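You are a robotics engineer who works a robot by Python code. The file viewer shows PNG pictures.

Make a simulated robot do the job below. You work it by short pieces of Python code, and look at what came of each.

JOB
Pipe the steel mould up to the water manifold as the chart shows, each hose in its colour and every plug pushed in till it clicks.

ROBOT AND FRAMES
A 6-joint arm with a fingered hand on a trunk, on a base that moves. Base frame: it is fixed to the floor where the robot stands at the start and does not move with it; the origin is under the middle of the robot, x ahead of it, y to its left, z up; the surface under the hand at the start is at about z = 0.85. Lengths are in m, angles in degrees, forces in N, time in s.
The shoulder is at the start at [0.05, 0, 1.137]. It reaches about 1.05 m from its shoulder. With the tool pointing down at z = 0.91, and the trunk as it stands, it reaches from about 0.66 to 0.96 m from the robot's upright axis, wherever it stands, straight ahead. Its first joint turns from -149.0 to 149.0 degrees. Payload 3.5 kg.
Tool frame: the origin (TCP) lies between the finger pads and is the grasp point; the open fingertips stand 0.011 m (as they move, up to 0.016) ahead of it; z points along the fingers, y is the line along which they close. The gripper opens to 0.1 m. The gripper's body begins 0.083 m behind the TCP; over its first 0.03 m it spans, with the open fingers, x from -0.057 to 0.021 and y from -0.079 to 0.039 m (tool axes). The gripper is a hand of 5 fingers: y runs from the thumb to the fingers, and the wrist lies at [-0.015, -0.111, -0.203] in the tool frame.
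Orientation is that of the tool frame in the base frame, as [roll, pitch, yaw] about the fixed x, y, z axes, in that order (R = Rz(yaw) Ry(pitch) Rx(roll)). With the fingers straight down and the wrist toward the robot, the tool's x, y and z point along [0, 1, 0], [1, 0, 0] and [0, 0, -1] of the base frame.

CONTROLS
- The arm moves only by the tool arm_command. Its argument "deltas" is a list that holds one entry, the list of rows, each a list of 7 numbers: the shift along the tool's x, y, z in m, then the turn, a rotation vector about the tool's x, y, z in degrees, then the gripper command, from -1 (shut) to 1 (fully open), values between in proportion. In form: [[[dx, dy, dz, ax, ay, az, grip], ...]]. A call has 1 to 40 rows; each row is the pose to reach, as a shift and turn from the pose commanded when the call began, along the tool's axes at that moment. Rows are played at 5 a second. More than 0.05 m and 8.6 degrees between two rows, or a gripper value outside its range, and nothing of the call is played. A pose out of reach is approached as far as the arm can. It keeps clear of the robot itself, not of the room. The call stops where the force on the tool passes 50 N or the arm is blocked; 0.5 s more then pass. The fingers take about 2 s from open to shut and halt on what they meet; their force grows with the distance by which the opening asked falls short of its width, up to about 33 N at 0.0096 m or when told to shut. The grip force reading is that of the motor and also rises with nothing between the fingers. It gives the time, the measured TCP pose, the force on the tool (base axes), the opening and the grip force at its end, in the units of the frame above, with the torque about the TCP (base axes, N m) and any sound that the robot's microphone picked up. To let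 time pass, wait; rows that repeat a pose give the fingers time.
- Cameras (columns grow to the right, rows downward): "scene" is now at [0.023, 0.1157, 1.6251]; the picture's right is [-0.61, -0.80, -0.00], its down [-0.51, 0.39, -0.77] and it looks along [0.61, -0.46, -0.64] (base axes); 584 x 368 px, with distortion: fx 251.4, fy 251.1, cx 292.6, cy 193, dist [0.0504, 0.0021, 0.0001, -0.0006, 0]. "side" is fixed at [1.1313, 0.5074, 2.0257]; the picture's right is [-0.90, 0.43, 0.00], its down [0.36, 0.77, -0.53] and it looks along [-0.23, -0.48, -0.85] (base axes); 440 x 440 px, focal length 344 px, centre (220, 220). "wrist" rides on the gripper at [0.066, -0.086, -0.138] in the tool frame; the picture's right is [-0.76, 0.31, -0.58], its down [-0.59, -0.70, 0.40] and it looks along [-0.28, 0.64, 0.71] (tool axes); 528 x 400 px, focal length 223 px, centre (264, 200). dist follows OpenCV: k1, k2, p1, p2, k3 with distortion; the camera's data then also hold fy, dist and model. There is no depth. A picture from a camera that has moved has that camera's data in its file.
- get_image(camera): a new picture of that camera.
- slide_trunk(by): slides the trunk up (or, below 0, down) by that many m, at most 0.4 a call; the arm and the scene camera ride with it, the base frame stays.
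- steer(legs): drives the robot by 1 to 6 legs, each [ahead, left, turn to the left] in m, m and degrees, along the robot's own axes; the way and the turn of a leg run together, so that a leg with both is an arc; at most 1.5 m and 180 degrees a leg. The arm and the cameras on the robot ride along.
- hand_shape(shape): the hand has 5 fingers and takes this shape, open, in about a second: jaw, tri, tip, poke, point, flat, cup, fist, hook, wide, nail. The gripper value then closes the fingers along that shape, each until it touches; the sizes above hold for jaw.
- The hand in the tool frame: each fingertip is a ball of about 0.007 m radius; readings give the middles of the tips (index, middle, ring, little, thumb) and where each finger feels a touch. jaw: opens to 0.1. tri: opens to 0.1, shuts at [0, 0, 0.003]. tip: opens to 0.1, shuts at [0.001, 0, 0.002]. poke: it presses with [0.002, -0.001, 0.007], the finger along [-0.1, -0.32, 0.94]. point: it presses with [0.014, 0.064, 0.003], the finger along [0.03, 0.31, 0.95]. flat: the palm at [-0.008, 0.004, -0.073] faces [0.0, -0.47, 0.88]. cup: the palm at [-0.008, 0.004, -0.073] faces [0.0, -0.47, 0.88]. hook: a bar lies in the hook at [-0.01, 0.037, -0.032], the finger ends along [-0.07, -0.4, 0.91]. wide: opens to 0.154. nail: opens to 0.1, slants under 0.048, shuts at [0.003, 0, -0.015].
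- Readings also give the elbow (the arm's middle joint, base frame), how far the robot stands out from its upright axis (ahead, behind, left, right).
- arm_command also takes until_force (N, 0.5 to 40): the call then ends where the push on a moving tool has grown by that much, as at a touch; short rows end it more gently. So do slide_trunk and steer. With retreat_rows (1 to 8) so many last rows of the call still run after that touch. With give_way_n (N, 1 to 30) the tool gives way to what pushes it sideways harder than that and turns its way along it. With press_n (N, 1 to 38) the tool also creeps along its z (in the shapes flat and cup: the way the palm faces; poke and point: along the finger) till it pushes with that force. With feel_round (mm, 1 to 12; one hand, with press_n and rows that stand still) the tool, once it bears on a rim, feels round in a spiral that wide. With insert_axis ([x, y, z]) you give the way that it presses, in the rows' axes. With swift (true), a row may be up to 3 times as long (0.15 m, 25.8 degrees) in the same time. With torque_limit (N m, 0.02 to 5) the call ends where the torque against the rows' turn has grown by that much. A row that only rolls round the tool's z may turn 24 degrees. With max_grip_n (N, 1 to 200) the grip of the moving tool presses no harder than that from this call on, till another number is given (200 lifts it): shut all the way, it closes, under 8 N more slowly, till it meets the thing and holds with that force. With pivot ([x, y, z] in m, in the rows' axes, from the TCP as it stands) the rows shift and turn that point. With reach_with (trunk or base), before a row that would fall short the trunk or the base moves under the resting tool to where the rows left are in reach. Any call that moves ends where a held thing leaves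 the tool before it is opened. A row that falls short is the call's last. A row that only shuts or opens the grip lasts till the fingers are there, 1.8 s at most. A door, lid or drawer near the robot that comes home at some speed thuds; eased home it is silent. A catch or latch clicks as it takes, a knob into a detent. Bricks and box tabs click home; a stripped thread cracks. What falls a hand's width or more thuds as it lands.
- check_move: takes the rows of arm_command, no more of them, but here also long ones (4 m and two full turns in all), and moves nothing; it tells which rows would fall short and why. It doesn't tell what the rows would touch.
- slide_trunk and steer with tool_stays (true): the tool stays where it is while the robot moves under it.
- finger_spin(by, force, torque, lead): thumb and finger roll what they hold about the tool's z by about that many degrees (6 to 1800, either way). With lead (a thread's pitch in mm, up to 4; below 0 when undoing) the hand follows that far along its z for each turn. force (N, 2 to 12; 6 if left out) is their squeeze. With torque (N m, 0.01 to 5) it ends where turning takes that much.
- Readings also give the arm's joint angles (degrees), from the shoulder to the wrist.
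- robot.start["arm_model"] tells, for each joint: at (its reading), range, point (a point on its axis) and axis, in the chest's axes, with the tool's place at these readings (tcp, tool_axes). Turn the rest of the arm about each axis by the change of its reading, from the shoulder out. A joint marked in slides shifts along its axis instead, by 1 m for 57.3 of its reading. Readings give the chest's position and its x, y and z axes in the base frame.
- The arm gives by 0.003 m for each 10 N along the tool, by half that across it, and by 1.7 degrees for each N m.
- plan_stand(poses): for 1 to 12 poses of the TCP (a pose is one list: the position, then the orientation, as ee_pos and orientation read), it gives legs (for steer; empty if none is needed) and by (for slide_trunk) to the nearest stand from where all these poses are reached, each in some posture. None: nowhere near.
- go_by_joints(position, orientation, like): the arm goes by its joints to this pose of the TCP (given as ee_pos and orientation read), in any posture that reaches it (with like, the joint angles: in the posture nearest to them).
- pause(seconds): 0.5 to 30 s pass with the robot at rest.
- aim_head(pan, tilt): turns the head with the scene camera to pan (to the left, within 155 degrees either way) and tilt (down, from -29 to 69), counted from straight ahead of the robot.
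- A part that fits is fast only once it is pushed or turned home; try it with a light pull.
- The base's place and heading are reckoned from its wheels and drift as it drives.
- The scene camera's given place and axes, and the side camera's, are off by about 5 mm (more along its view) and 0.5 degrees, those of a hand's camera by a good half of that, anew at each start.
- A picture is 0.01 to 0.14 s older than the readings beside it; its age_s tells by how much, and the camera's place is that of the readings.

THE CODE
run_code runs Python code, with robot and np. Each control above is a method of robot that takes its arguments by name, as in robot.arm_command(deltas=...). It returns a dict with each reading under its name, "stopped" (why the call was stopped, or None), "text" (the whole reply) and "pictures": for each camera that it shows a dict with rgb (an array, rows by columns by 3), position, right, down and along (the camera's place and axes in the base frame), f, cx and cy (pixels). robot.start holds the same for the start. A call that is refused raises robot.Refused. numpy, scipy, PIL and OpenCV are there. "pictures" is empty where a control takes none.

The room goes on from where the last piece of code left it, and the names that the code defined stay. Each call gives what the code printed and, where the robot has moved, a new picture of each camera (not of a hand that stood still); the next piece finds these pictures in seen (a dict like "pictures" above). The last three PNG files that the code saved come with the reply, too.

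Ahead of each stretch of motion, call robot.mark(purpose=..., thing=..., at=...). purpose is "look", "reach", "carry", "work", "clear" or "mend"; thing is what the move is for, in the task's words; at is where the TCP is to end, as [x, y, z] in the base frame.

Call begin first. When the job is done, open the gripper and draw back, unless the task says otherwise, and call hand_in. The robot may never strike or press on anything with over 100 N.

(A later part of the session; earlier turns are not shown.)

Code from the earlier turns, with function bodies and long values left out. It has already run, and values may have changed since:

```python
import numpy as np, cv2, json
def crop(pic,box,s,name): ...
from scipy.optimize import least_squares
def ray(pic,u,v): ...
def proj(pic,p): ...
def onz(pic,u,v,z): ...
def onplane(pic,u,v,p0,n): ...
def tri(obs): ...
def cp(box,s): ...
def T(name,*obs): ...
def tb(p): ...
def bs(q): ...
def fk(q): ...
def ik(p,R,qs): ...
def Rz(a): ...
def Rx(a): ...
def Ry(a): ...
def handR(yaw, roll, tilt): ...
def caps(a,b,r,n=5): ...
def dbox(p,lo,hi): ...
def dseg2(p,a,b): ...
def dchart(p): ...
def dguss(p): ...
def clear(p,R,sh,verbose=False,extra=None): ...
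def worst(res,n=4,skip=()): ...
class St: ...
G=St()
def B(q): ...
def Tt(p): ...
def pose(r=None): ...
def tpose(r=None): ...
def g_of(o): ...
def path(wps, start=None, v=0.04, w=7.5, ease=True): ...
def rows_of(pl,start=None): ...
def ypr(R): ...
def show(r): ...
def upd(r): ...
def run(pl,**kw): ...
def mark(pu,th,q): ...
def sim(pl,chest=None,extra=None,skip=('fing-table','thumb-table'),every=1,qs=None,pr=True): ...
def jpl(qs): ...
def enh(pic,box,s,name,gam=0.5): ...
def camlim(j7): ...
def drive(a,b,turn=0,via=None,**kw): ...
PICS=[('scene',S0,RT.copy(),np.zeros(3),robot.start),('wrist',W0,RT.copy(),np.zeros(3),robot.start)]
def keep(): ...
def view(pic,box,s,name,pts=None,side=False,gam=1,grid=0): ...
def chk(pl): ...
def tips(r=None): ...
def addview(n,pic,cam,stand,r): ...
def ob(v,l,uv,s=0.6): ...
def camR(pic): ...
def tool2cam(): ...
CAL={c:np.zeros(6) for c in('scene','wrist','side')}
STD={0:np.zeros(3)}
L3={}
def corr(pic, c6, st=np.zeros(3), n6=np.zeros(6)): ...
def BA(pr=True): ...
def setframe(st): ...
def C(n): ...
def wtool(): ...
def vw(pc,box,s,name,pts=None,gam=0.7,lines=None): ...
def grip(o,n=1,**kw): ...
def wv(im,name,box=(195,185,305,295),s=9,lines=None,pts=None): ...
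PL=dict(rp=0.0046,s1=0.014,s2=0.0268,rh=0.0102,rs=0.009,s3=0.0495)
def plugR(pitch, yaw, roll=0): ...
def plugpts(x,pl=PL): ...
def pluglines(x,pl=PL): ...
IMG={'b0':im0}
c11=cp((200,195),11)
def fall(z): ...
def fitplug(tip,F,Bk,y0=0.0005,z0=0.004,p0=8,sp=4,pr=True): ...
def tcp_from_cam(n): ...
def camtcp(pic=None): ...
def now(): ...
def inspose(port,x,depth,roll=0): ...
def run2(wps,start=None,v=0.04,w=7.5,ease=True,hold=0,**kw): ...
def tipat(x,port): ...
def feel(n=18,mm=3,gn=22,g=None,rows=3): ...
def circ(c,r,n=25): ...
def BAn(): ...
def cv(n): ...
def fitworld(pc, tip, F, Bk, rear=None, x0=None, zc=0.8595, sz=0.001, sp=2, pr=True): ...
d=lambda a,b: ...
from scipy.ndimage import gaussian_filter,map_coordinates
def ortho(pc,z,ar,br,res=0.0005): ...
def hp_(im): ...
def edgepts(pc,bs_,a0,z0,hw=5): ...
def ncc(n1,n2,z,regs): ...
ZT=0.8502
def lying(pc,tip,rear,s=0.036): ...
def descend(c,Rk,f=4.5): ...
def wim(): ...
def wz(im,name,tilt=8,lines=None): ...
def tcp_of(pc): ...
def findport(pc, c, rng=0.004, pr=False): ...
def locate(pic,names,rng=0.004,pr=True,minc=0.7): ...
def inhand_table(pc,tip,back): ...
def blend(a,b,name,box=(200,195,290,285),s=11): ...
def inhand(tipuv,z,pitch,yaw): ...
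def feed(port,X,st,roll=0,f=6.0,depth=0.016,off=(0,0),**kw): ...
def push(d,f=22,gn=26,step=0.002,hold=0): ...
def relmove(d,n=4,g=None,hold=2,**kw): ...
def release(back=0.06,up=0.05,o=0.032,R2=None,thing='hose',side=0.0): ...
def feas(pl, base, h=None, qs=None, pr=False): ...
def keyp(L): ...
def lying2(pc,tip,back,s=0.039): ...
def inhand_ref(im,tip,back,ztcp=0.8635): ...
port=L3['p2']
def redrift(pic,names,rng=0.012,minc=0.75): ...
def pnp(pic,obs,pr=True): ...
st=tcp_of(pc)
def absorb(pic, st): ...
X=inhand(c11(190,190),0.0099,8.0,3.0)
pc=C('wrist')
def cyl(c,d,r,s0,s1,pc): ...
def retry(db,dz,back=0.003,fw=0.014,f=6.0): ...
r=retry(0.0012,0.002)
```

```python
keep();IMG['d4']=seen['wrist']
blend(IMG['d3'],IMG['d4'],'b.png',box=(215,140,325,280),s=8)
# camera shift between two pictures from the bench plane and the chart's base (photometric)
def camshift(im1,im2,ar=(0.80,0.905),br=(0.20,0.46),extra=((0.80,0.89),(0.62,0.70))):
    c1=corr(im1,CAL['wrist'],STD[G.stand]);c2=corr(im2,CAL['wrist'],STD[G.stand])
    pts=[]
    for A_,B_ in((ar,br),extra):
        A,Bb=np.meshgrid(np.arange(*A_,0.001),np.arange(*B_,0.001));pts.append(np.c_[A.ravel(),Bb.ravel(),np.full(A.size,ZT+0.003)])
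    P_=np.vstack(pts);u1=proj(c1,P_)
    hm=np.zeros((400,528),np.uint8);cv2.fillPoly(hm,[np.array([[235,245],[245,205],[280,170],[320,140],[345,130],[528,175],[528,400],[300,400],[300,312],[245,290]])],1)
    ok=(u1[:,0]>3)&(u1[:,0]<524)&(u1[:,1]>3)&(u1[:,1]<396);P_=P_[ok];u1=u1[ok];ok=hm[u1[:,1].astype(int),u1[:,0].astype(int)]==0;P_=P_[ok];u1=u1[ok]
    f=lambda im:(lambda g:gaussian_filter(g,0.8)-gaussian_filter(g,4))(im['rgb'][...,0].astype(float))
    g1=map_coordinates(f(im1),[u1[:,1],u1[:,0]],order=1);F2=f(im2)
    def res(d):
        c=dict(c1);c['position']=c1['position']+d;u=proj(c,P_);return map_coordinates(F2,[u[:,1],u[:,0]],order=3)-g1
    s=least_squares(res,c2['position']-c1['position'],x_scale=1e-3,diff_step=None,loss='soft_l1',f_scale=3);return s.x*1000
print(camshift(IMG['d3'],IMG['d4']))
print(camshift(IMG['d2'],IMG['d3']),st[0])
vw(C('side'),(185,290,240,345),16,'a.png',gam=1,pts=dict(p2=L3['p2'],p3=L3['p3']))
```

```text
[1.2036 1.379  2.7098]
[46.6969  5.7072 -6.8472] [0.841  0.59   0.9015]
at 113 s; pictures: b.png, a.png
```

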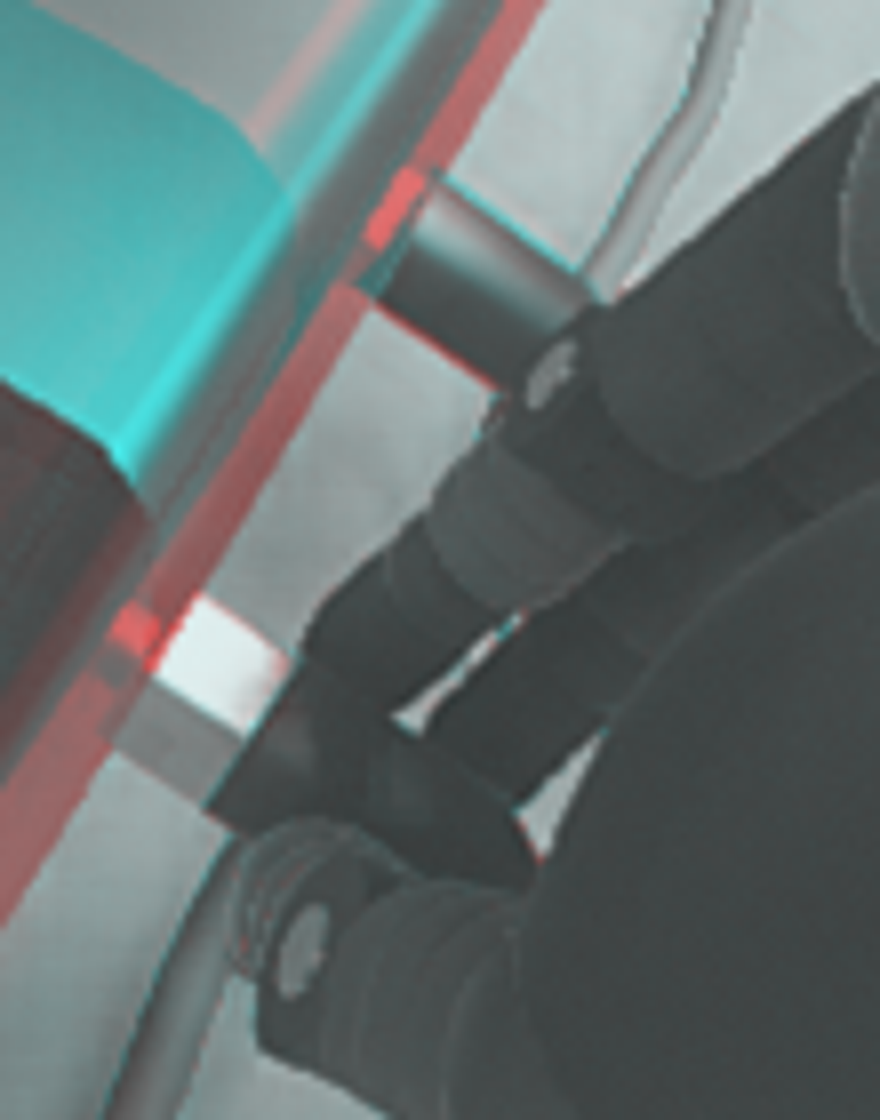

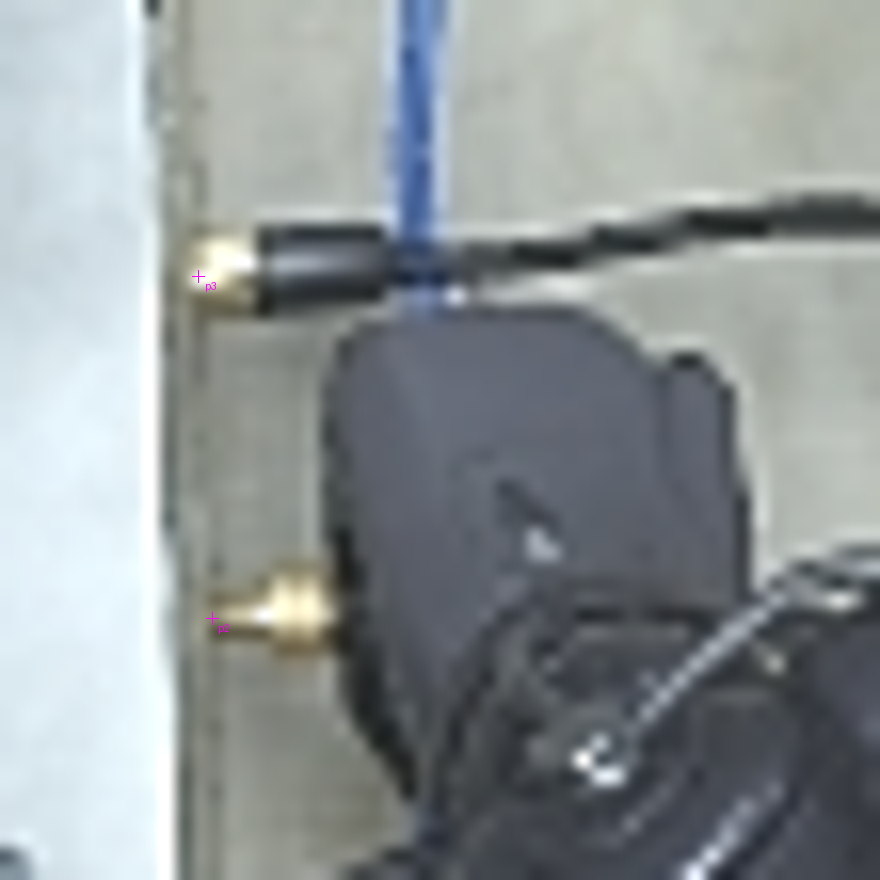

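```python
def nudge(d=0.012,db=0.0,dz=0.0,f=8.0,step=0.0015,**kw):
    p,R=tpose();n=int(d/step)
    pl=[(p+[step*(i+1),db*min(1,(i+1)/2),dz*min(1,(i+1)/2)],R,G.grip) for i in range(n)]
    r=robot.arm_command(deltas=[rows_of(pl,(p,R))],until_force=f,**kw);upd(r);tipat(X,port);return r
r=nudge(0.0105,db=0.0005,f=8.0)
```

```text
t 114.9 stop stopped in row 5: the force on the tool changed by as much as was asked; the commanded pose now lies on the row's line, as far along as the tool got TCP(table) [0.8889 0.5906 0.9033] yaw/roll/tilt [2.9 0.5 8.2] F [-5.8  1.7  1.8] open 0.0137 gf 15.5 q [-7.6, 87.0, 0.0, 13.7, -37.1, -97.1, 117.1]
   touch [[0.0059, 0.0126, 0.0051], [-0.0099, 0.0109, 0.0031], None, None, [-0.0012, -0.0058, 0.0027]]
   joints allow a turn about the tool's z of [50.0, -260.0]
   stopped in row 5 the force on the tool changed by as much as was asked; the commanded pose now lies on the row's line, as far along as the tool got
tip-port (mm) [4.2 1.2 3. ] axis [ 1.    -0.001  0.004]
at 115 s; pictures: scene, wrist, side
```

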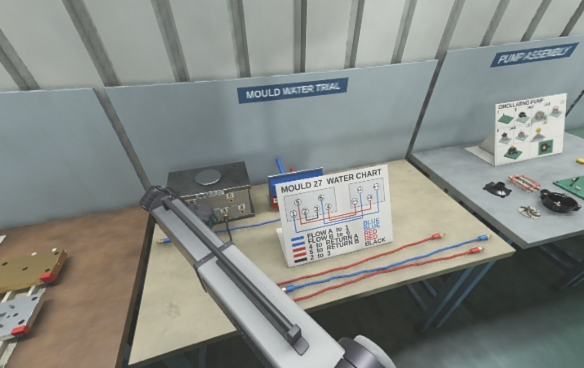

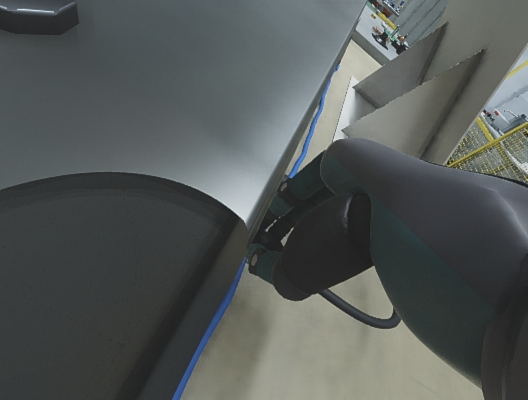

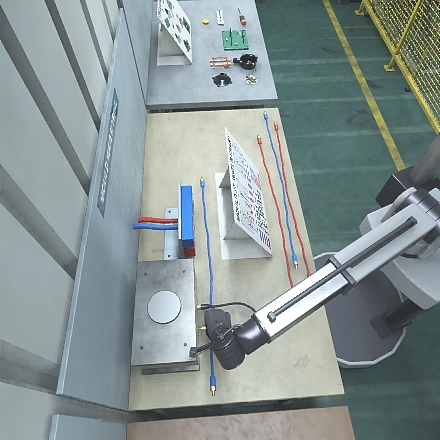

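```python
keep()
r=nudge(0.0105,db=0.001,dz=0.001,f=6.0)
D=corr(robot.get_image(camera='side')['pictures']['side'],CAL['side']);vw(D,(185,290,240,345),16,'a.png',gam=1,pts=dict(p2=L3['p2'],p3=L3['p3']))
```

```text
t 116.2 stop stopped in row 4: the force on the tool changed by as much as was asked; the commanded pose now lies on the row's line, as far along as the tool got TCP(table) [0.8877 0.5914 0.904 ] yaw/roll/tilt [2.9 0.6 8.2] F [-4.4  1.9  0.9] open 0.0138 gf 14.8 q [-7.7, 87.1, 0.0, 13.8, -37.1, -97.2, 117.1]
   touch [[0.0063, 0.0127, 0.0047], [-0.0091, 0.0102, 0.0029], None, None, [-0.0008, -0.0055, 0.0037]]
   joints allow a turn about the tool's z of [40.0, -260.0]
   stopped in row 4 the force on the tool changed by as much as was asked; the commanded pose now lies on the row's line, as far along as the tool got
tip-port (mm) [4.5 2.6 4.3] axis [ 1.    -0.002  0.003]
at 116 s; pictures: scene, wrist, side, a.png
```

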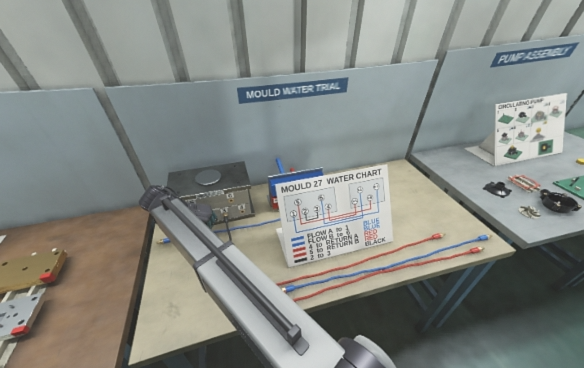

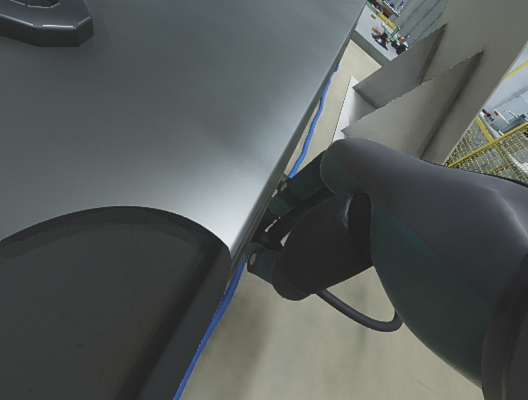

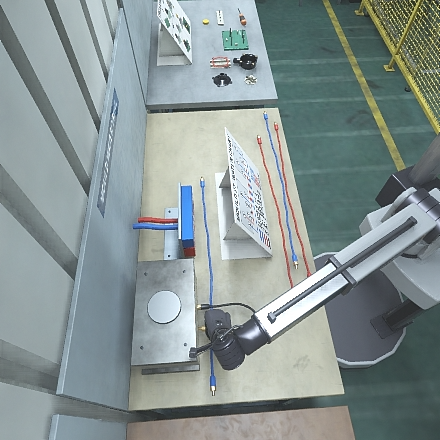

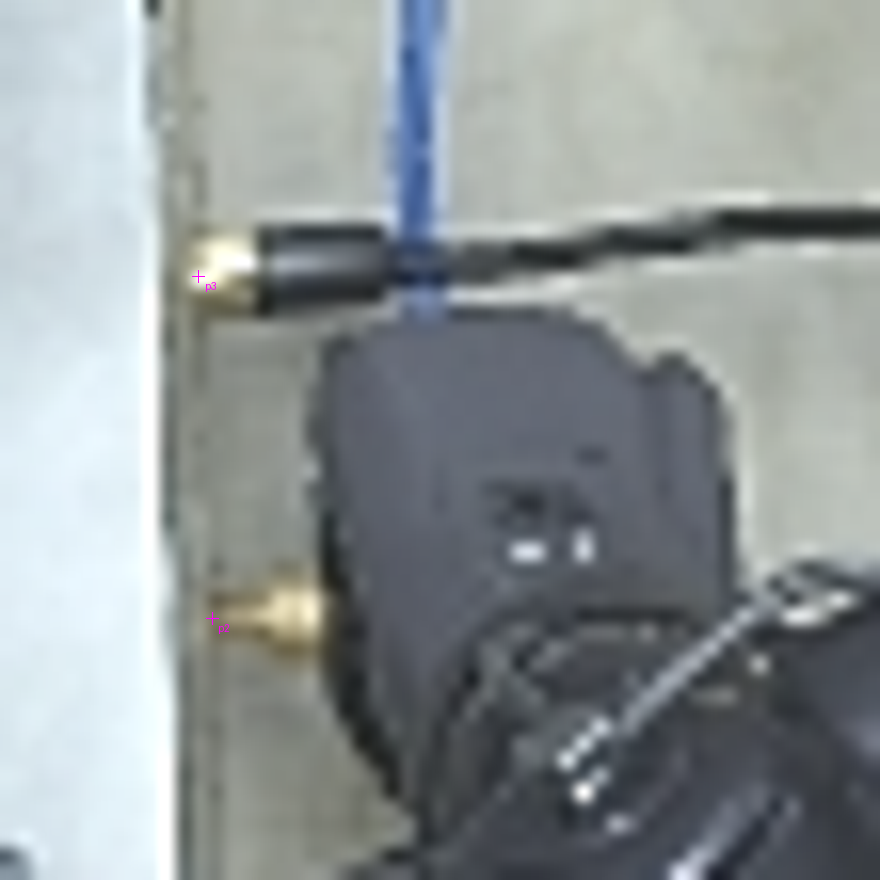

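```python
keep()
PM=dict(rp=0.0045,s1=0.014,s2=0.0258,rh=0.0097,rs=0.0086)
def edge_model(x,pm,pc):
    R=plugR(*x[3:6]);t=x[:3];ax=R[:,0];cam=pc['position'];E=[]
    an=np.radians(np.arange(7)*60);rad=np.c_[np.zeros(7),np.cos(an),np.sin(an)]@R.T
    F=t-ax*pm['s1']+pm['rh']*rad;Bk=t-ax*pm['s2']+pm['rh']*rad
    vis=[((rad[i]+rad[i+1])@(cam-(F[i]+F[i+1])/2))/np.linalg.norm(cam-F[i])/1.732 for i in range(6)]
    n=np.cross(ax,cam-t);n/=np.linalg.norm(n)
    seg=lambda a,b,m,lo=0.15,hi=0.85:(a+np.linspace(lo,hi,m)[:,None]*(b-a),b-a)
    for k in(-1,1): E.append(('pin%d'%k,*seg(t-ax*0.002+k*pm['rp']*n,t-ax*0.012+k*pm['rp']*n,8,0,1)))
    for i in range(6):
        if vis[i]>0.25: E.append(('f%d'%i,*seg(F[i],F[i+1],7)));E.append(('b%d'%i,*seg(Bk[i],Bk[i+1],7)))
        if (vis[i]>0)!=(vis[i-1]>0) or (vis[i]>0.25 and vis[i-1]>0.25): E.append(('e%d'%i,*seg(F[i],Bk[i],8)))
    up=np.cross(n,ax);up*=np.sign(up@(cam-t));sg=np.sign(ax@(cam-t))
    th=np.linspace(-0.7,0.7,5);E.append(('tip',t+0.0037*(np.sin(th)[:,None]*n-sg*np.cos(th)[:,None]*up),n))
    return E
def efit(im,x0,pm=PM,pc=None,cz=None,iters=5,name=None,free=(),pr=True,hw0=2.2):
    pc=pc or wtool();g=(im['rgb'].astype(float)/255)**0.8*255;x=np.array(x0,float);pm=dict(pm)
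    gs=[gaussian_filter(g[...,k],0.4) for k in range(3)]
    for it in range(iters):
        E=edge_model(x,pm,pc);hw=hw0 if it<2 else 1.2;s=np.arange(-hw,hw+0.01,0.1);M={}
        for nm,P_,d in E:
            u=proj(pc,P_);tt=proj(pc,P_[0]+d/np.linalg.norm(d)*1e-3)-u[0];tt/=np.linalg.norm(tt);nn=np.array([-tt[1],tt[0]])
            pr_=np.stack([np.mean([map_coordinates(G_,[u[:,1,None]+s*nn[1]+o*tt[1],u[:,0,None]+s*nn[0]+o*tt[0]],order=3) for o in(-.7,0,.7)],0) for G_ in gs],-1)
            dg=np.linalg.norm(np.gradient(pr_,0.1,axis=1),axis=-1)*np.exp(-0.5*(s/(hw*1.2))**2*(it<3));i=dg.argmax(1);w=np.clip(dg.max(1)/25,0,1)*((i>0)&(i<len(s)-1))
            M[nm]=(u+s[i][:,None]*nn,nn,w)
        def f(z):
            p2=dict(pm);p2.update({k:z[6+j] for j,k in enumerate(free)});Ed={e[0]:e[1] for e in edge_model(z[:6],p2,pc)};r=[]
            for nm,(uo,nn,w) in M.items(): r.append(((proj(pc,Ed[nm])-uo)@nn)*w/0.25 if nm in Ed else np.zeros(len(w)))
            R=plugR(*z[3:6]);c=z[:3]-R[:,0]*z[0]/R[0,0]
            if cz is not None: r.append([(c[2]-cz[0])/cz[1]])
            return np.concatenate(r)
        so=least_squares(f,np.r_[x,[pm[k] for k in free]],x_scale=[1e-3]*3+[1]*3+[1e-4]*len(free),loss='cauchy',f_scale=1.0);x=so.x[:6];pm.update({k:so.x[6+j] for j,k in enumerate(free)})
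    R=plugR(*x[3:6]);c=x[:3]-R[:,0]*x[0]/R[0,0]
    if pr: print('tip',x[:3],'pitch,yaw,roll',x[3:].round(1),'centre',c[1:],'rms',round(float(np.sqrt(np.mean(so.fun**2)))*0.25,2),{k:round(pm[k],5) for k in free})
    if name:
        w=dict(pc);w['rgb']=im['rgb'];u=proj(pc,x[:3]-R[:,0]*0.018);bx=(int(u[0])-32,int(u[1])-32,int(u[0])+32,int(u[1])+32);vw(w,bx,14,name,lines=[e[1] for e in edge_model(x,pm,pc)])
    return x
IMG['a1']=[p for p in PICS if p[0]=='wrist'][6][1]
tests=[('b0',[0.0406,0.0138,0.0103,8,17,3]),('b1',[0.0434,0.0054,0.0105,8,6,1.5]),('c1',[0.0364,0.0013,0.0098,8.3,0.8,12]),('d1',[0.0382,0.0025,0.0105,9,1.1,-8])]
for n,x0 in tests:
    print(n,end=' ');efit(IMG[n],x0,cz=(0.0044,0.0002),free=('rp','s1','s2','rh'),name={'c1':'a.png','d1':'b.png'}.get(n))
```

```text
b0 tip [0.0402 0.016  0.0134] pitch,yaw,roll [12.  18.7  1.2] centre [0.0025 0.0044] rms 0.3 {'rp': np.float64(0.00341), 's1': np.float64(0.01494), 's2': np.float64(0.02688), 'rh': np.float64(0.00886)}
b1 tip [0.0431 0.0064 0.0136] pitch,yaw,roll [12.   5.1  2.6] centre [0.0026 0.0044] rms 0.36 {'rp': np.float64(0.00401), 's1': np.float64(0.01484), 's2': np.float64(0.02675), 'rh': np.float64(0.00921)}
c1 tip [0.0366 0.0019 0.0122] pitch,yaw,roll [12.   1.3 13.2] centre [0.0011 0.0044] rms 0.21 {'rp': np.float64(0.00406), 's1': np.float64(0.0147), 's2': np.float64(0.0266), 'rh': np.float64(0.00987)}
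d1 tip [0.0383 0.0025 0.0117] pitch,yaw,roll [10.8  1.7 -7. ] centre [0.0014 0.0044] rms 0.2 {'rp': np.float64(0.00374), 's1': np.float64(0.01443), 's2': np.float64(0.02613), 'rh': np.float64(0.0091)}
at 116 s; pictures: a.png, b.png
```

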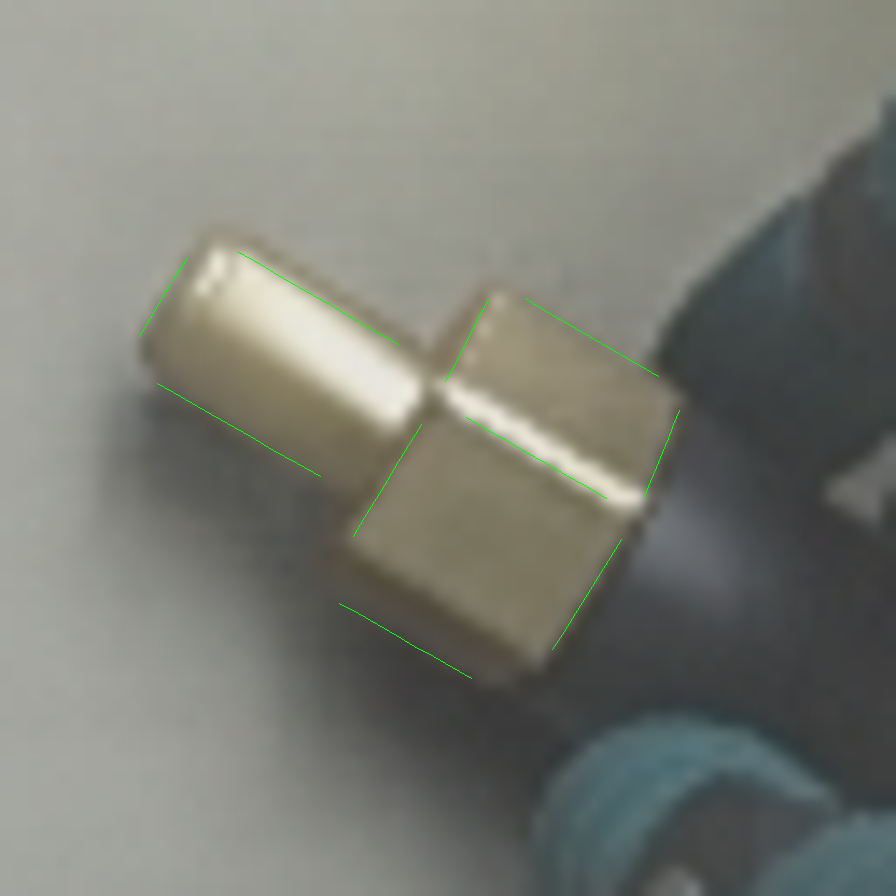

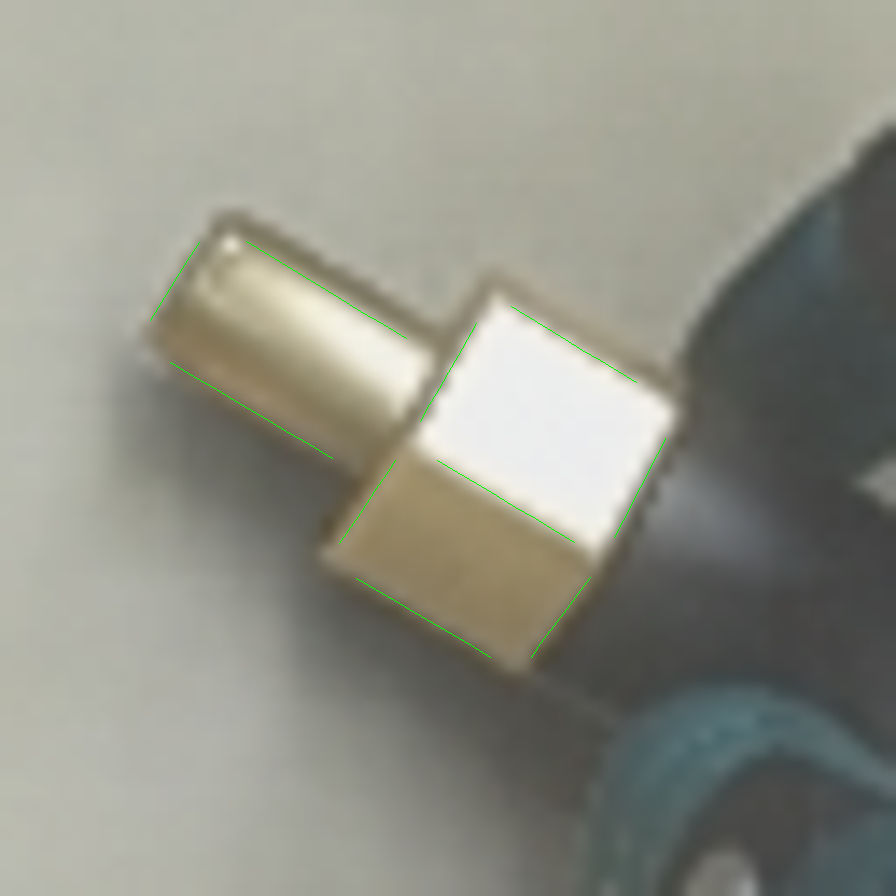

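```python
pm=dict(PM);pm.update(rp=0.0039,s1=0.0146,s2=0.0263,rh=0.0093)
for n,x0 in [('d1',[0.0382,0.0025,0.0105,9,1.1,-8]),('d2',[0.0387,0.0043,0.0099,8,3,-8]),('d3',[0.0382,0.0043,0.0099,8,3,-8])]:
    for cz in(0.0044,0.0064):
        print(n,end=' ');efit(IMG[n],x0,pm=pm,cz=(cz,0.0002),name={'d2':'a.png'}.get(n))
pm2=dict(PM);pm2.update(rp=0.0041,s1=0.0147,s2=0.0266,rh=0.0098)
for n,x0 in [('c1',[0.0364,0.0013,0.0098,8.3,0.8,12]),('c2',[0.037,0.0011,0.0083,5.8,0.8,14])]:
    print(n,end=' ');efit(IMG[n],x0,pm=pm2,cz=(0.0044,0.0002),name={'c2':'b.png'}.get(n))
for r_,_,_ in G.log[-9:]: print(r_['clock'],r_['fingertips'][0],r_['fingertips'][1],r_['fingertips'][4],r_.get('touch'))
```

```text
d1 tip [0.0379 0.0033 0.0131] pitch,yaw,roll [12.8  3.  -6.4] centre [0.0014 0.0045] rms 0.24 {}
d1 tip [0.0379 0.0036 0.0135] pitch,yaw,roll [10.6  1.6 -6.5] centre [0.0025 0.0064] rms 0.24 {}
d2 tip [0.0375 0.0074 0.0155] pitch,yaw,roll [16.4  7.6 -8. ] centre [0.0024 0.0044] rms 0.29 {}
d2 tip [0.0389 0.0062 0.0137] pitch,yaw,roll [10.5  3.5 -7.3] centre [0.0038 0.0064] rms 0.25 {}
d3 tip [0.0375 0.0075 0.0142] pitch,yaw,roll [14.5  7.9 -7.6] centre [0.0023 0.0044] rms 0.23 {}
d3 tip [0.0381 0.0074 0.0137] pitch,yaw,roll [10.8  6.  -7.3] centre [0.0034 0.0064] rms 0.24 {}
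c1 tip [0.0366 0.0019 0.0122] pitch,yaw,roll [12.   1.4 13.6] centre [0.001  0.0044] rms 0.21 {}
c2 tip [0.0352 0.0051 0.0159] pitch,yaw,roll [10.   1.6 15.3] centre [0.0041 0.0097] rms 0.78 {}
99.4 [0.0056, 0.0158, 0.004] [-0.011, 0.0158, 0.0041] [0.0012, -0.0117, 0.0016] [[0.0051, 0.0112, 0.0026], [-0.0122, 0.011, 0.0036], None, None, [0.0002, -0.0067, 0.0026]]
102.3 [0.0056, 0.0158, 0.004] [-0.0103, 0.0142, 0.0039] [0.0012, -0.0117, 0.0016] [[0.0056, 0.0109, 0.0037], [-0.0109, 0.0097, 0.0034], None, None, [0.0002, -0.0069, 0.0023]]
104.1 [0.0056, 0.0163, 0.0038] [-0.011, 0.0136, 0.0019] [0.0028, -0.0116, 0.0014] [[0.0066, 0.0119, 0.0042], [-0.0099, 0.0086, 0.0032], None, None, [0.0017, -0.0073, 0.0022]]
107.7 [0.0056, 0.0163, 0.0038] [-0.011, 0.0146, 0.0043] [0.0019, -0.0113, 0.0022] [[0.0068, 0.0124, 0.0055], [-0.009, 0.0104, 0.0034], None, None, [0.0005, -0.0055, 0.0025]]
110.8 [0.0056, 0.0163, 0.0038] [-0.011, 0.0146, 0.0043] [0.0019, -0.0113, 0.0022] [[0.0059, 0.0124, 0.0047], [-0.0105, 0.01, 0.0029], None, None, [0.0017, -0.0064, 0.0034]]
111.3 [0.0056, 0.0163, 0.0038] [-0.011, 0.0146, 0.0043] [0.0019, -0.0113, 0.0022] [[0.0056, 0.0121, 0.005], [-0.0103, 0.0097, 0.0031], None, None, [0.0009, -0.0062, 0.003]]
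113.3 [0.006, 0.0164, 0.0039] [-0.01, 0.0159, 0.0037] [0.0014, -0.0113, 0.0022] [[0.0057, 0.0122, 0.0049], [-0.0101, 0.0095, 0.0026], None, None, [0.0008, -0.0056, 0.003]]
114.9 [0.006, 0.0164, 0.0039] [-0.0106, 0.0152, 0.0033] [-0.0002, -0.0112, 0.0017] [[0.0059, 0.0126, 0.0051], [-0.0099, 0.0109, 0.0031], None, None, [-0.0012, -0.0058, 0.0027]]
116.2 [0.006, 0.0164, 0.0039] [-0.0094, 0.0154, 0.0043] [0.0009, -0.0111, 0.0027] [[0.0063, 0.0127, 0.0047], [-0.0091, 0.0102, 0.0029], None, None, [-0.0008, -0.0055, 0.0037]]
at 116 s; pictures: a.png, b.png
```

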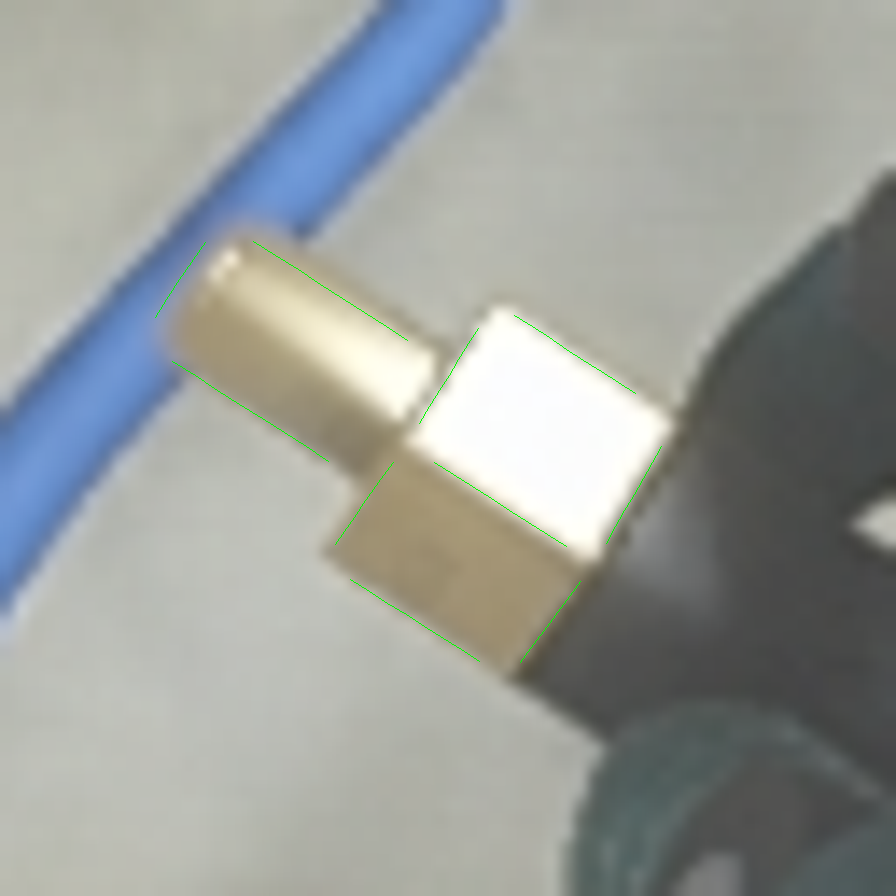

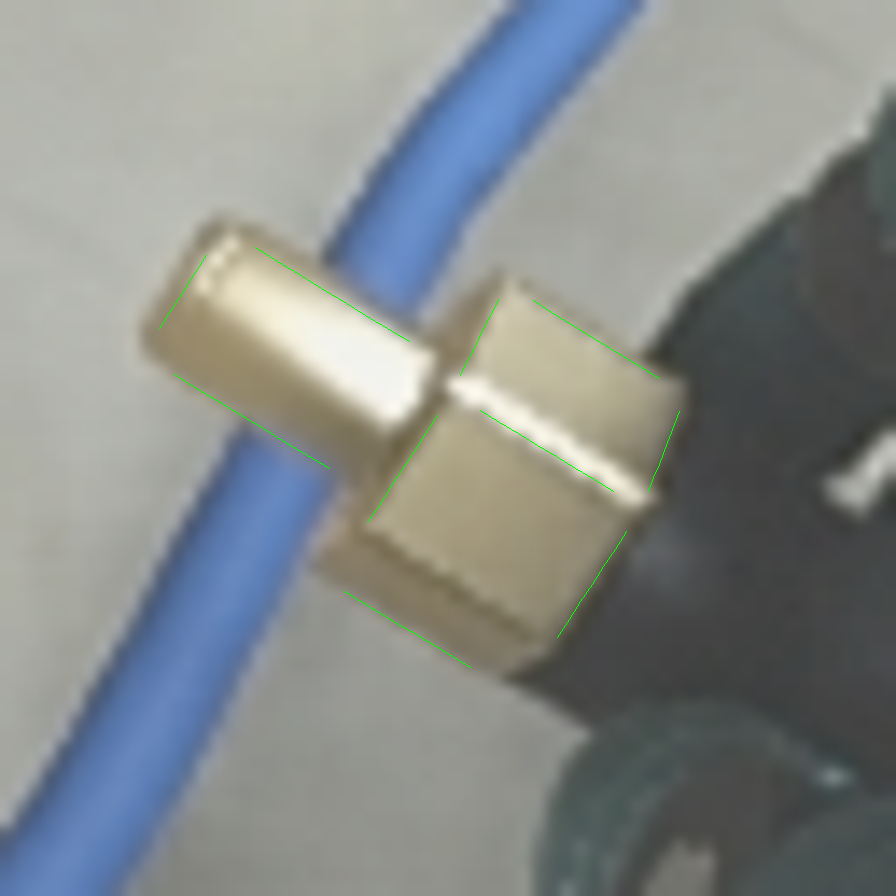

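```python
X=inhand(c11(190,190),0.0150,15.0,7.2)
p1,R1=inspose(port,X,-0.015);p,R=now()
mark('mend','black hose plug into port 2',p1)
wps=[(p+[-0.008,0,0],R),(p1,R1)];sim(path(wps),pr=False)
r=run2(wps,start=(p,R),v=0.008,w=4);print(r['fingertips'])
IMG['d5']=wim();wz(IMG['d5'],'a.png',9);blend(IMG['d2'],IMG['d5'],'b.png')
pc=locate(IMG['d5'],['p1','p2','p4','p5','p6']);st=tcp_of(pc);print(st[0],ypr(st[1]),'tip-port',(st[0]+st[1]@X[:3]-port)*1000)
print(robot.get_image(camera='side').keys())
```

```text
in hand [ 0.0377  0.0075  0.015  15.      7.2     0.    ]
worst [('cam-mould', 0.0282), ('fing-mould', 0.0348), ('thumb-mould', 0.0418), ('palm-mould', 0.0421), ('wrist-mould', 0.0655)]
t 117.8 stop None TCP(table) [0.8691 0.5909 0.899 ] yaw/roll/tilt [ 7.1  1.6 14.7] F [-0.   0.9  0.5] open 0.0126 gf 15.0 q [-9.3, 85.8, 0.0, 11.2, -40.6, -90.3, 119.6]
   touch [[0.0063, 0.0135, 0.0047], [-0.0107, 0.0092, 0.0038], None, None, [0.0019, -0.0058, 0.0033]]
   joints allow a turn about the tool's z of [60.0, -270.0]
[[0.005, 0.0173, 0.0043], [-0.0116, 0.0141, 0.0039], [-0.0275, 0.0099, 0.0003], [-0.0424, 0.0122, -0.0112], [0.0039, -0.0107, 0.0022]]
port [0.924 0.658 0.895] shift [ 1.88 -1.02] ncc 0.95
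port [0.923 0.588 0.895] shift [ 0.37 -1.02] ncc 0.93
port [0.924 0.447 0.895] shift [ 0.01 -0.27] ncc 0.85
port [0.924 0.623 0.966] shift [ 2.27 -1.25] ncc 0.96
port [0.924 0.482 0.966] shift [-0.   -0.44] ncc 0.95
pnp shift mm [-1.   0.7 -0.7] deg [-0.    0.18  0.11] res [-0.4 -0.6  1.2  0.7 -0.1 -0.4 -0.6  0.1  0.4  0.2]
[0.8683 0.5905 0.8988] [ 6.7985  1.6391 14.5645] tip-port [-14.0387   0.0808  -1.4793]
dict_keys(['stopped', 'text', 'taken', 'pictures'])
at 118 s; pictures: scene, wrist, side, a.png, b.png
```

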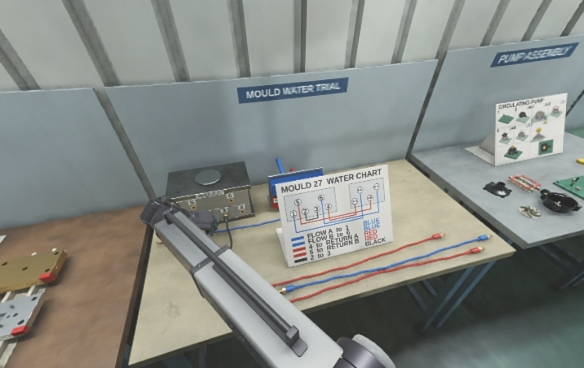

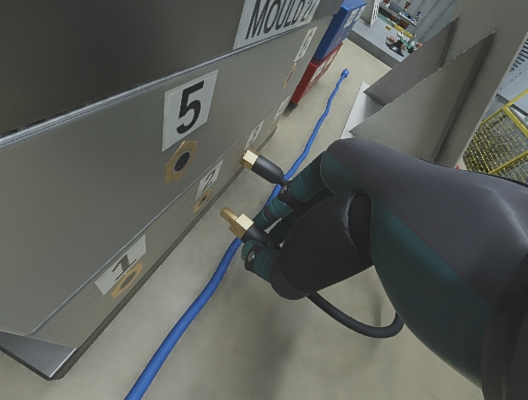

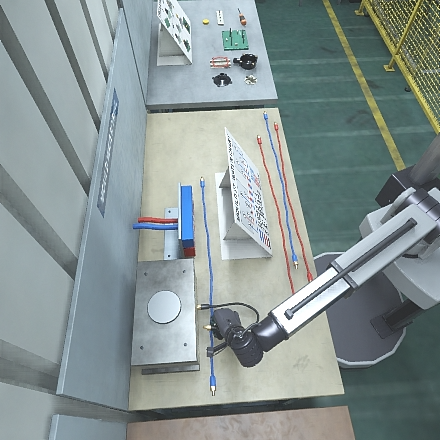

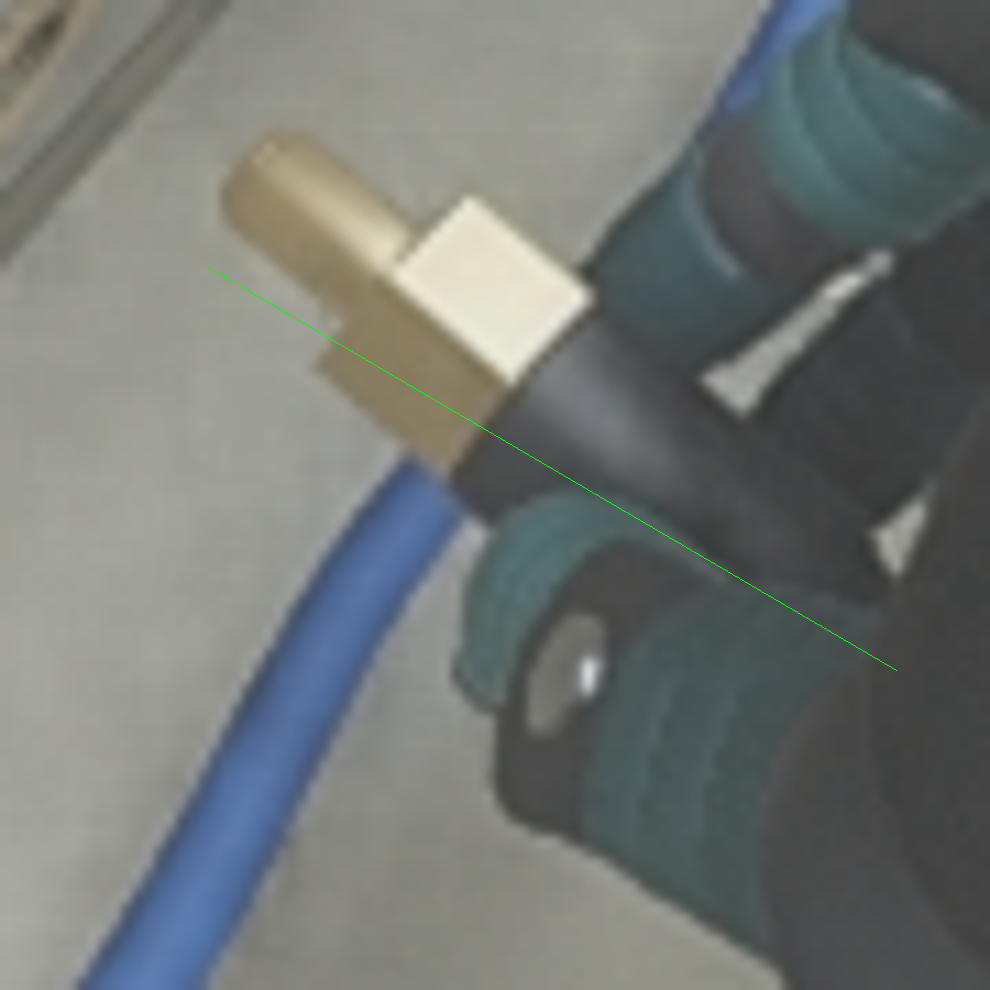

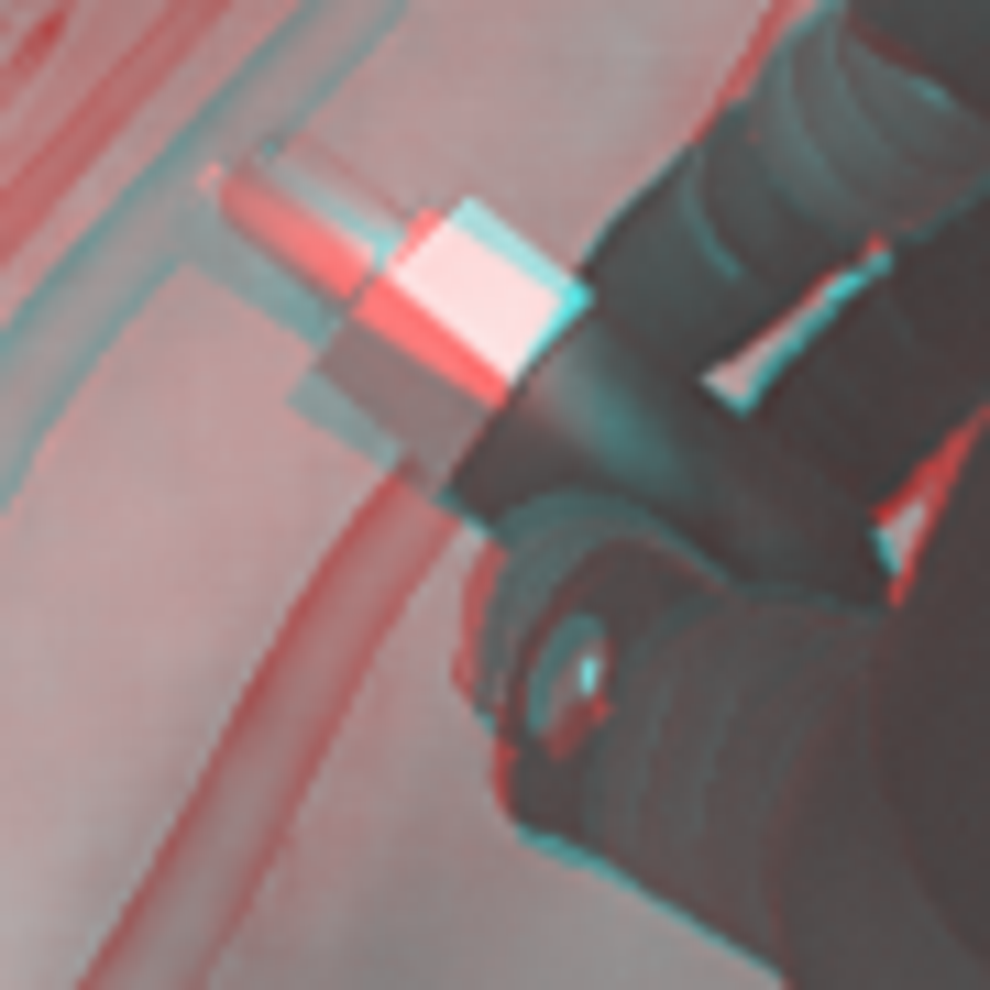

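```python
keep()
PL.update(rh=0.0095,s1=0.0143,s2=0.026)
def fit2(tip,F,Bk,rs=None,x0=None,pr=True,zc=(0.0047,0.0012)):
    pc=wtool();best=None;rs=rs or []
    TC=[]
    for i in(0,1,4):
        t=[r['touch'][i] for r in rs if r.get('touch') and r['touch'][i] is not None]
        if t: TC.append((i,np.mean(t,0),np.mean([r['fingertips'][i] for r in rs],0),len(t)))
    def f(x):
        R,Fm,Bm,_=plugpts(x);res=[(proj(pc,x[:3])-tip)/0.4] if tip is not None else []
        for obs,M in((F,Fm),(Bk,Bm)):
            near=np.argsort(np.linalg.norm(M-pc['position'],axis=1))[:4];pm=proj(pc,M[near])
            for o in obs: d=pm-o;res.append(d[np.argmin(np.linalg.norm(d,axis=1))]/0.35)
        ax=R[:,0];c=x[:3]-ax*x[0]/ax[0];res.append([(c[2]-zc[0])/zc[1]])
        for i,t,ft,n in TC:
            q=x[:3]+ax*((t-x[:3])@ax);sg=0.0005/np.sqrt(n)+0.0002
            res.append([(np.linalg.norm(t-q)-0.0088)/(sg+0.0002),(t[2]-(q[2]*0.39+ft[2]*0.61))/(sg+0.0001)])
        return np.concatenate(res)
    for ro in range(0,60,12):
        s=least_squares(f,[*(x0[:5] if x0 is not None else [0.039,0,0.01,8,0]),ro],x_scale=[1e-3]*3+[1,1,1])
        if best is None or s.cost<best.cost: best=s
    x=best.x;R=plugR(*x[3:6]);sg=np.sqrt(np.diag(np.linalg.inv(best.jac.T@best.jac)))
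    if pr: print('tip',x[:3],'pitch,yaw,roll',x[3:].round(1),'centre',(x[:3]-R[:,0]*x[0]/R[0,0])[1:],'cost',round(best.cost,1),'sig',sg[[2,3,4]].round(4))
    return x
LG={round(l[0]['clock'],1):l[0] for l in G.log}
fit2(c11(180,218),[c11(418,215),c11(358,348),c11(287,437)],[c11(570,305),c11(507,440),c11(447,530)],[LG[99.4]])
fit2(c11(190,190),[c11(428,200),c11(352,315),c11(288,400)],[c11(565,302),c11(500,408),c11(435,497)],[LG[107.7],LG[110.8],LG[111.3]])
X=fit2(c11(250,163),[c11(470,195),c11(392,272),c11(316,366)],[c11(595,292),c11(512,385),c11(450,475)],[G.r])
wv(IMG['d5'],'a.png',box=(200,195,290,285),s=11,lines=pluglines(X),pts={})
vw(C('side'),(185,290,240,345),16,'b.png',gam=1,pts=dict(p2=L3['p2'],p3=L3['p3'],t=st[0]+st[1]@X[:3],h=st[0]+st[1]@(X[:3]-0.026*plugR(X[3],X[4])[:,0])))
```

```text
tip [0.0379 0.0032 0.0117] pitch,yaw,roll [11.2  1.8 50.4] centre [0.002  0.0042] cost 8.9 sig [0.0008 1.0961 0.6139]
tip [0.0381 0.0069 0.0137] pitch,yaw,roll [13.4  6.2 51.4] centre [0.0028 0.0045] cost 5.2 sig [0.0007 1.0425 0.6849]
tip [0.0347 0.0134 0.0163] pitch,yaw,roll [16.8 16.5 -5.5] centre [0.0031 0.0054] cost 8.2 sig [0.0008 1.0912 0.8759]
at 118 s; pictures: a.png, b.png
```

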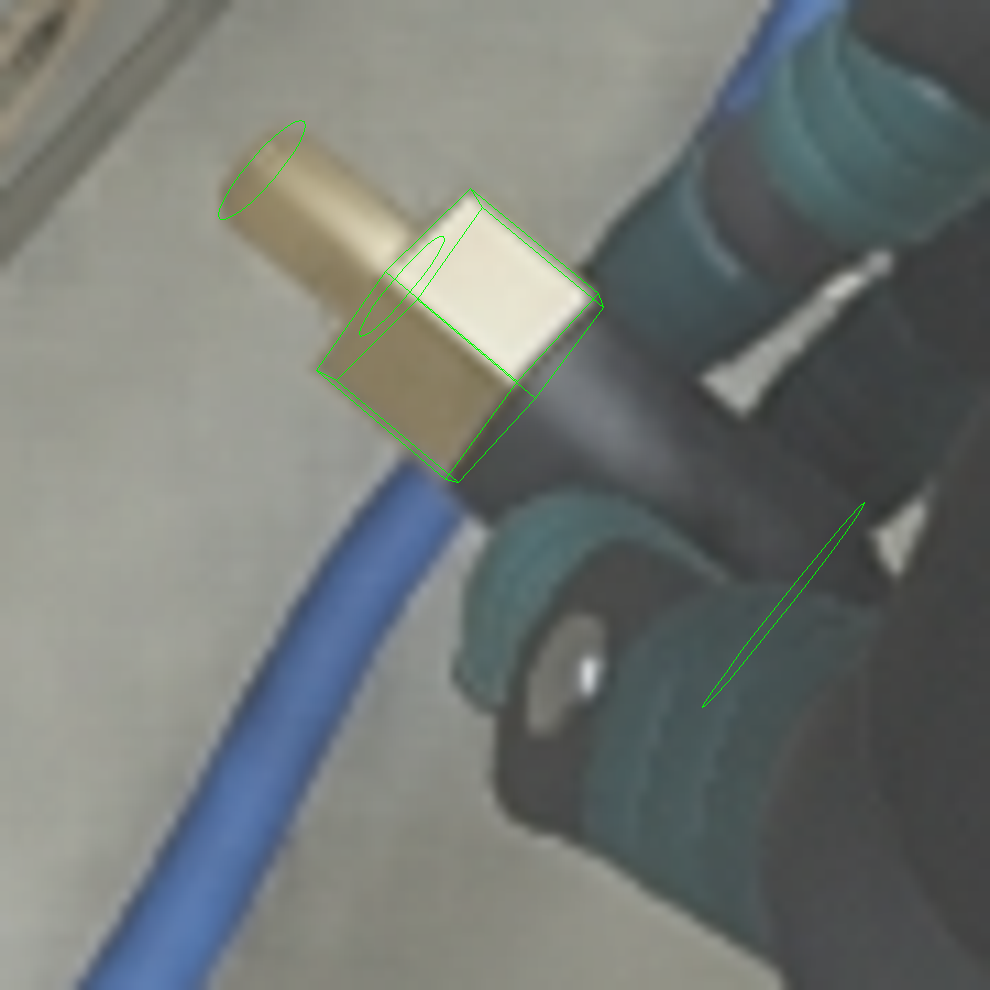

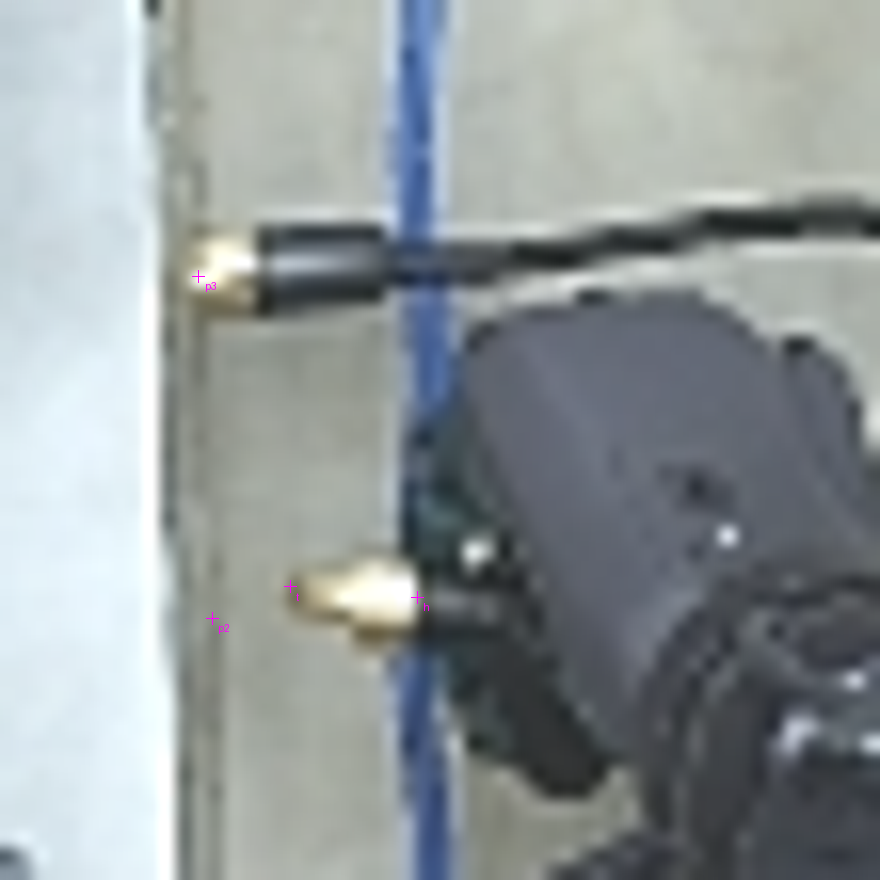

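```python
X=inhand(c11(250,163),0.0152,14.7,13.0)
p1,R1=inspose(port,X,-0.010)
sim([(p1,R1,0),(p1+[0.031,0,0],R1,0)],pr=False)
mark('mend','black hose plug into port 2',p1)
r=run2([(p1,R1,g_of(0.001))],start=st,v=0.008,w=4,max_grip_n=27);print(r['fingertips'])
IMG['d6']=wim();wz(IMG['d6'],'a.png',9);blend(IMG['d5'],IMG['d6'],'b.png')
pc=locate(IMG['d6'],['p1','p2','p5','p6']);st=tcp_of(pc);print(st[0],ypr(st[1]),'tip-port',(st[0]+st[1]@X[:3]-port)*1000)
```

```text
in hand [ 0.035   0.0124  0.0152 14.7    13.      0.    ]
worst [('fing-mould', -0.0005), ('palm-mould', 0.0115), ('thumb-mould', 0.0138), ('cam-mould', 0.0203), ('wrist-mould', 0.0487)]
t 119.3 stop None TCP(table) [0.8744 0.5901 0.899 ] yaw/roll/tilt [12.8  2.9 14.6] F [-0.4  1.  -0.2] open 0.0097 gf 27.3 q [-9.3, 85.6, 0.0, 10.8, -42.2, -86.9, 115.1]
   touch [[0.0084, 0.0124, 0.0046], [-0.0097, 0.0104, 0.0042], None, None, [0.0019, -0.0054, 0.003]]
   joints allow a turn about the tool's z of [70.0, -270.0]
[[0.0081, 0.0162, 0.0039], [-0.0112, 0.0144, 0.0042], [-0.0277, 0.0083, 0.001], [-0.0422, 0.0114, -0.0113], [0.0026, -0.0105, 0.002]]
port [0.924 0.658 0.895] shift [-0.79 -0.68] ncc 0.95
port [0.923 0.588 0.895] shift [-0.93 -1.21] ncc 0.92
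port [0.924 0.623 0.966] shift [-0.52 -1.34] ncc 0.94
port [0.924 0.482 0.966] shift [-0.89 -0.59] ncc 0.96
pnp shift mm [-0.   0.6 -0.1] deg [-0.02  0.19  0.03] res [ 0.  -0.7  0.7  1.2 -0.5  0.   0.3 -0.3]
[0.8738 0.5916 0.9004] [12.6443  2.9016 14.4897] tip-port [-9.9333 -0.1197 -0.4609]
at 119 s; pictures: scene, wrist, side, a.png, b.png
```

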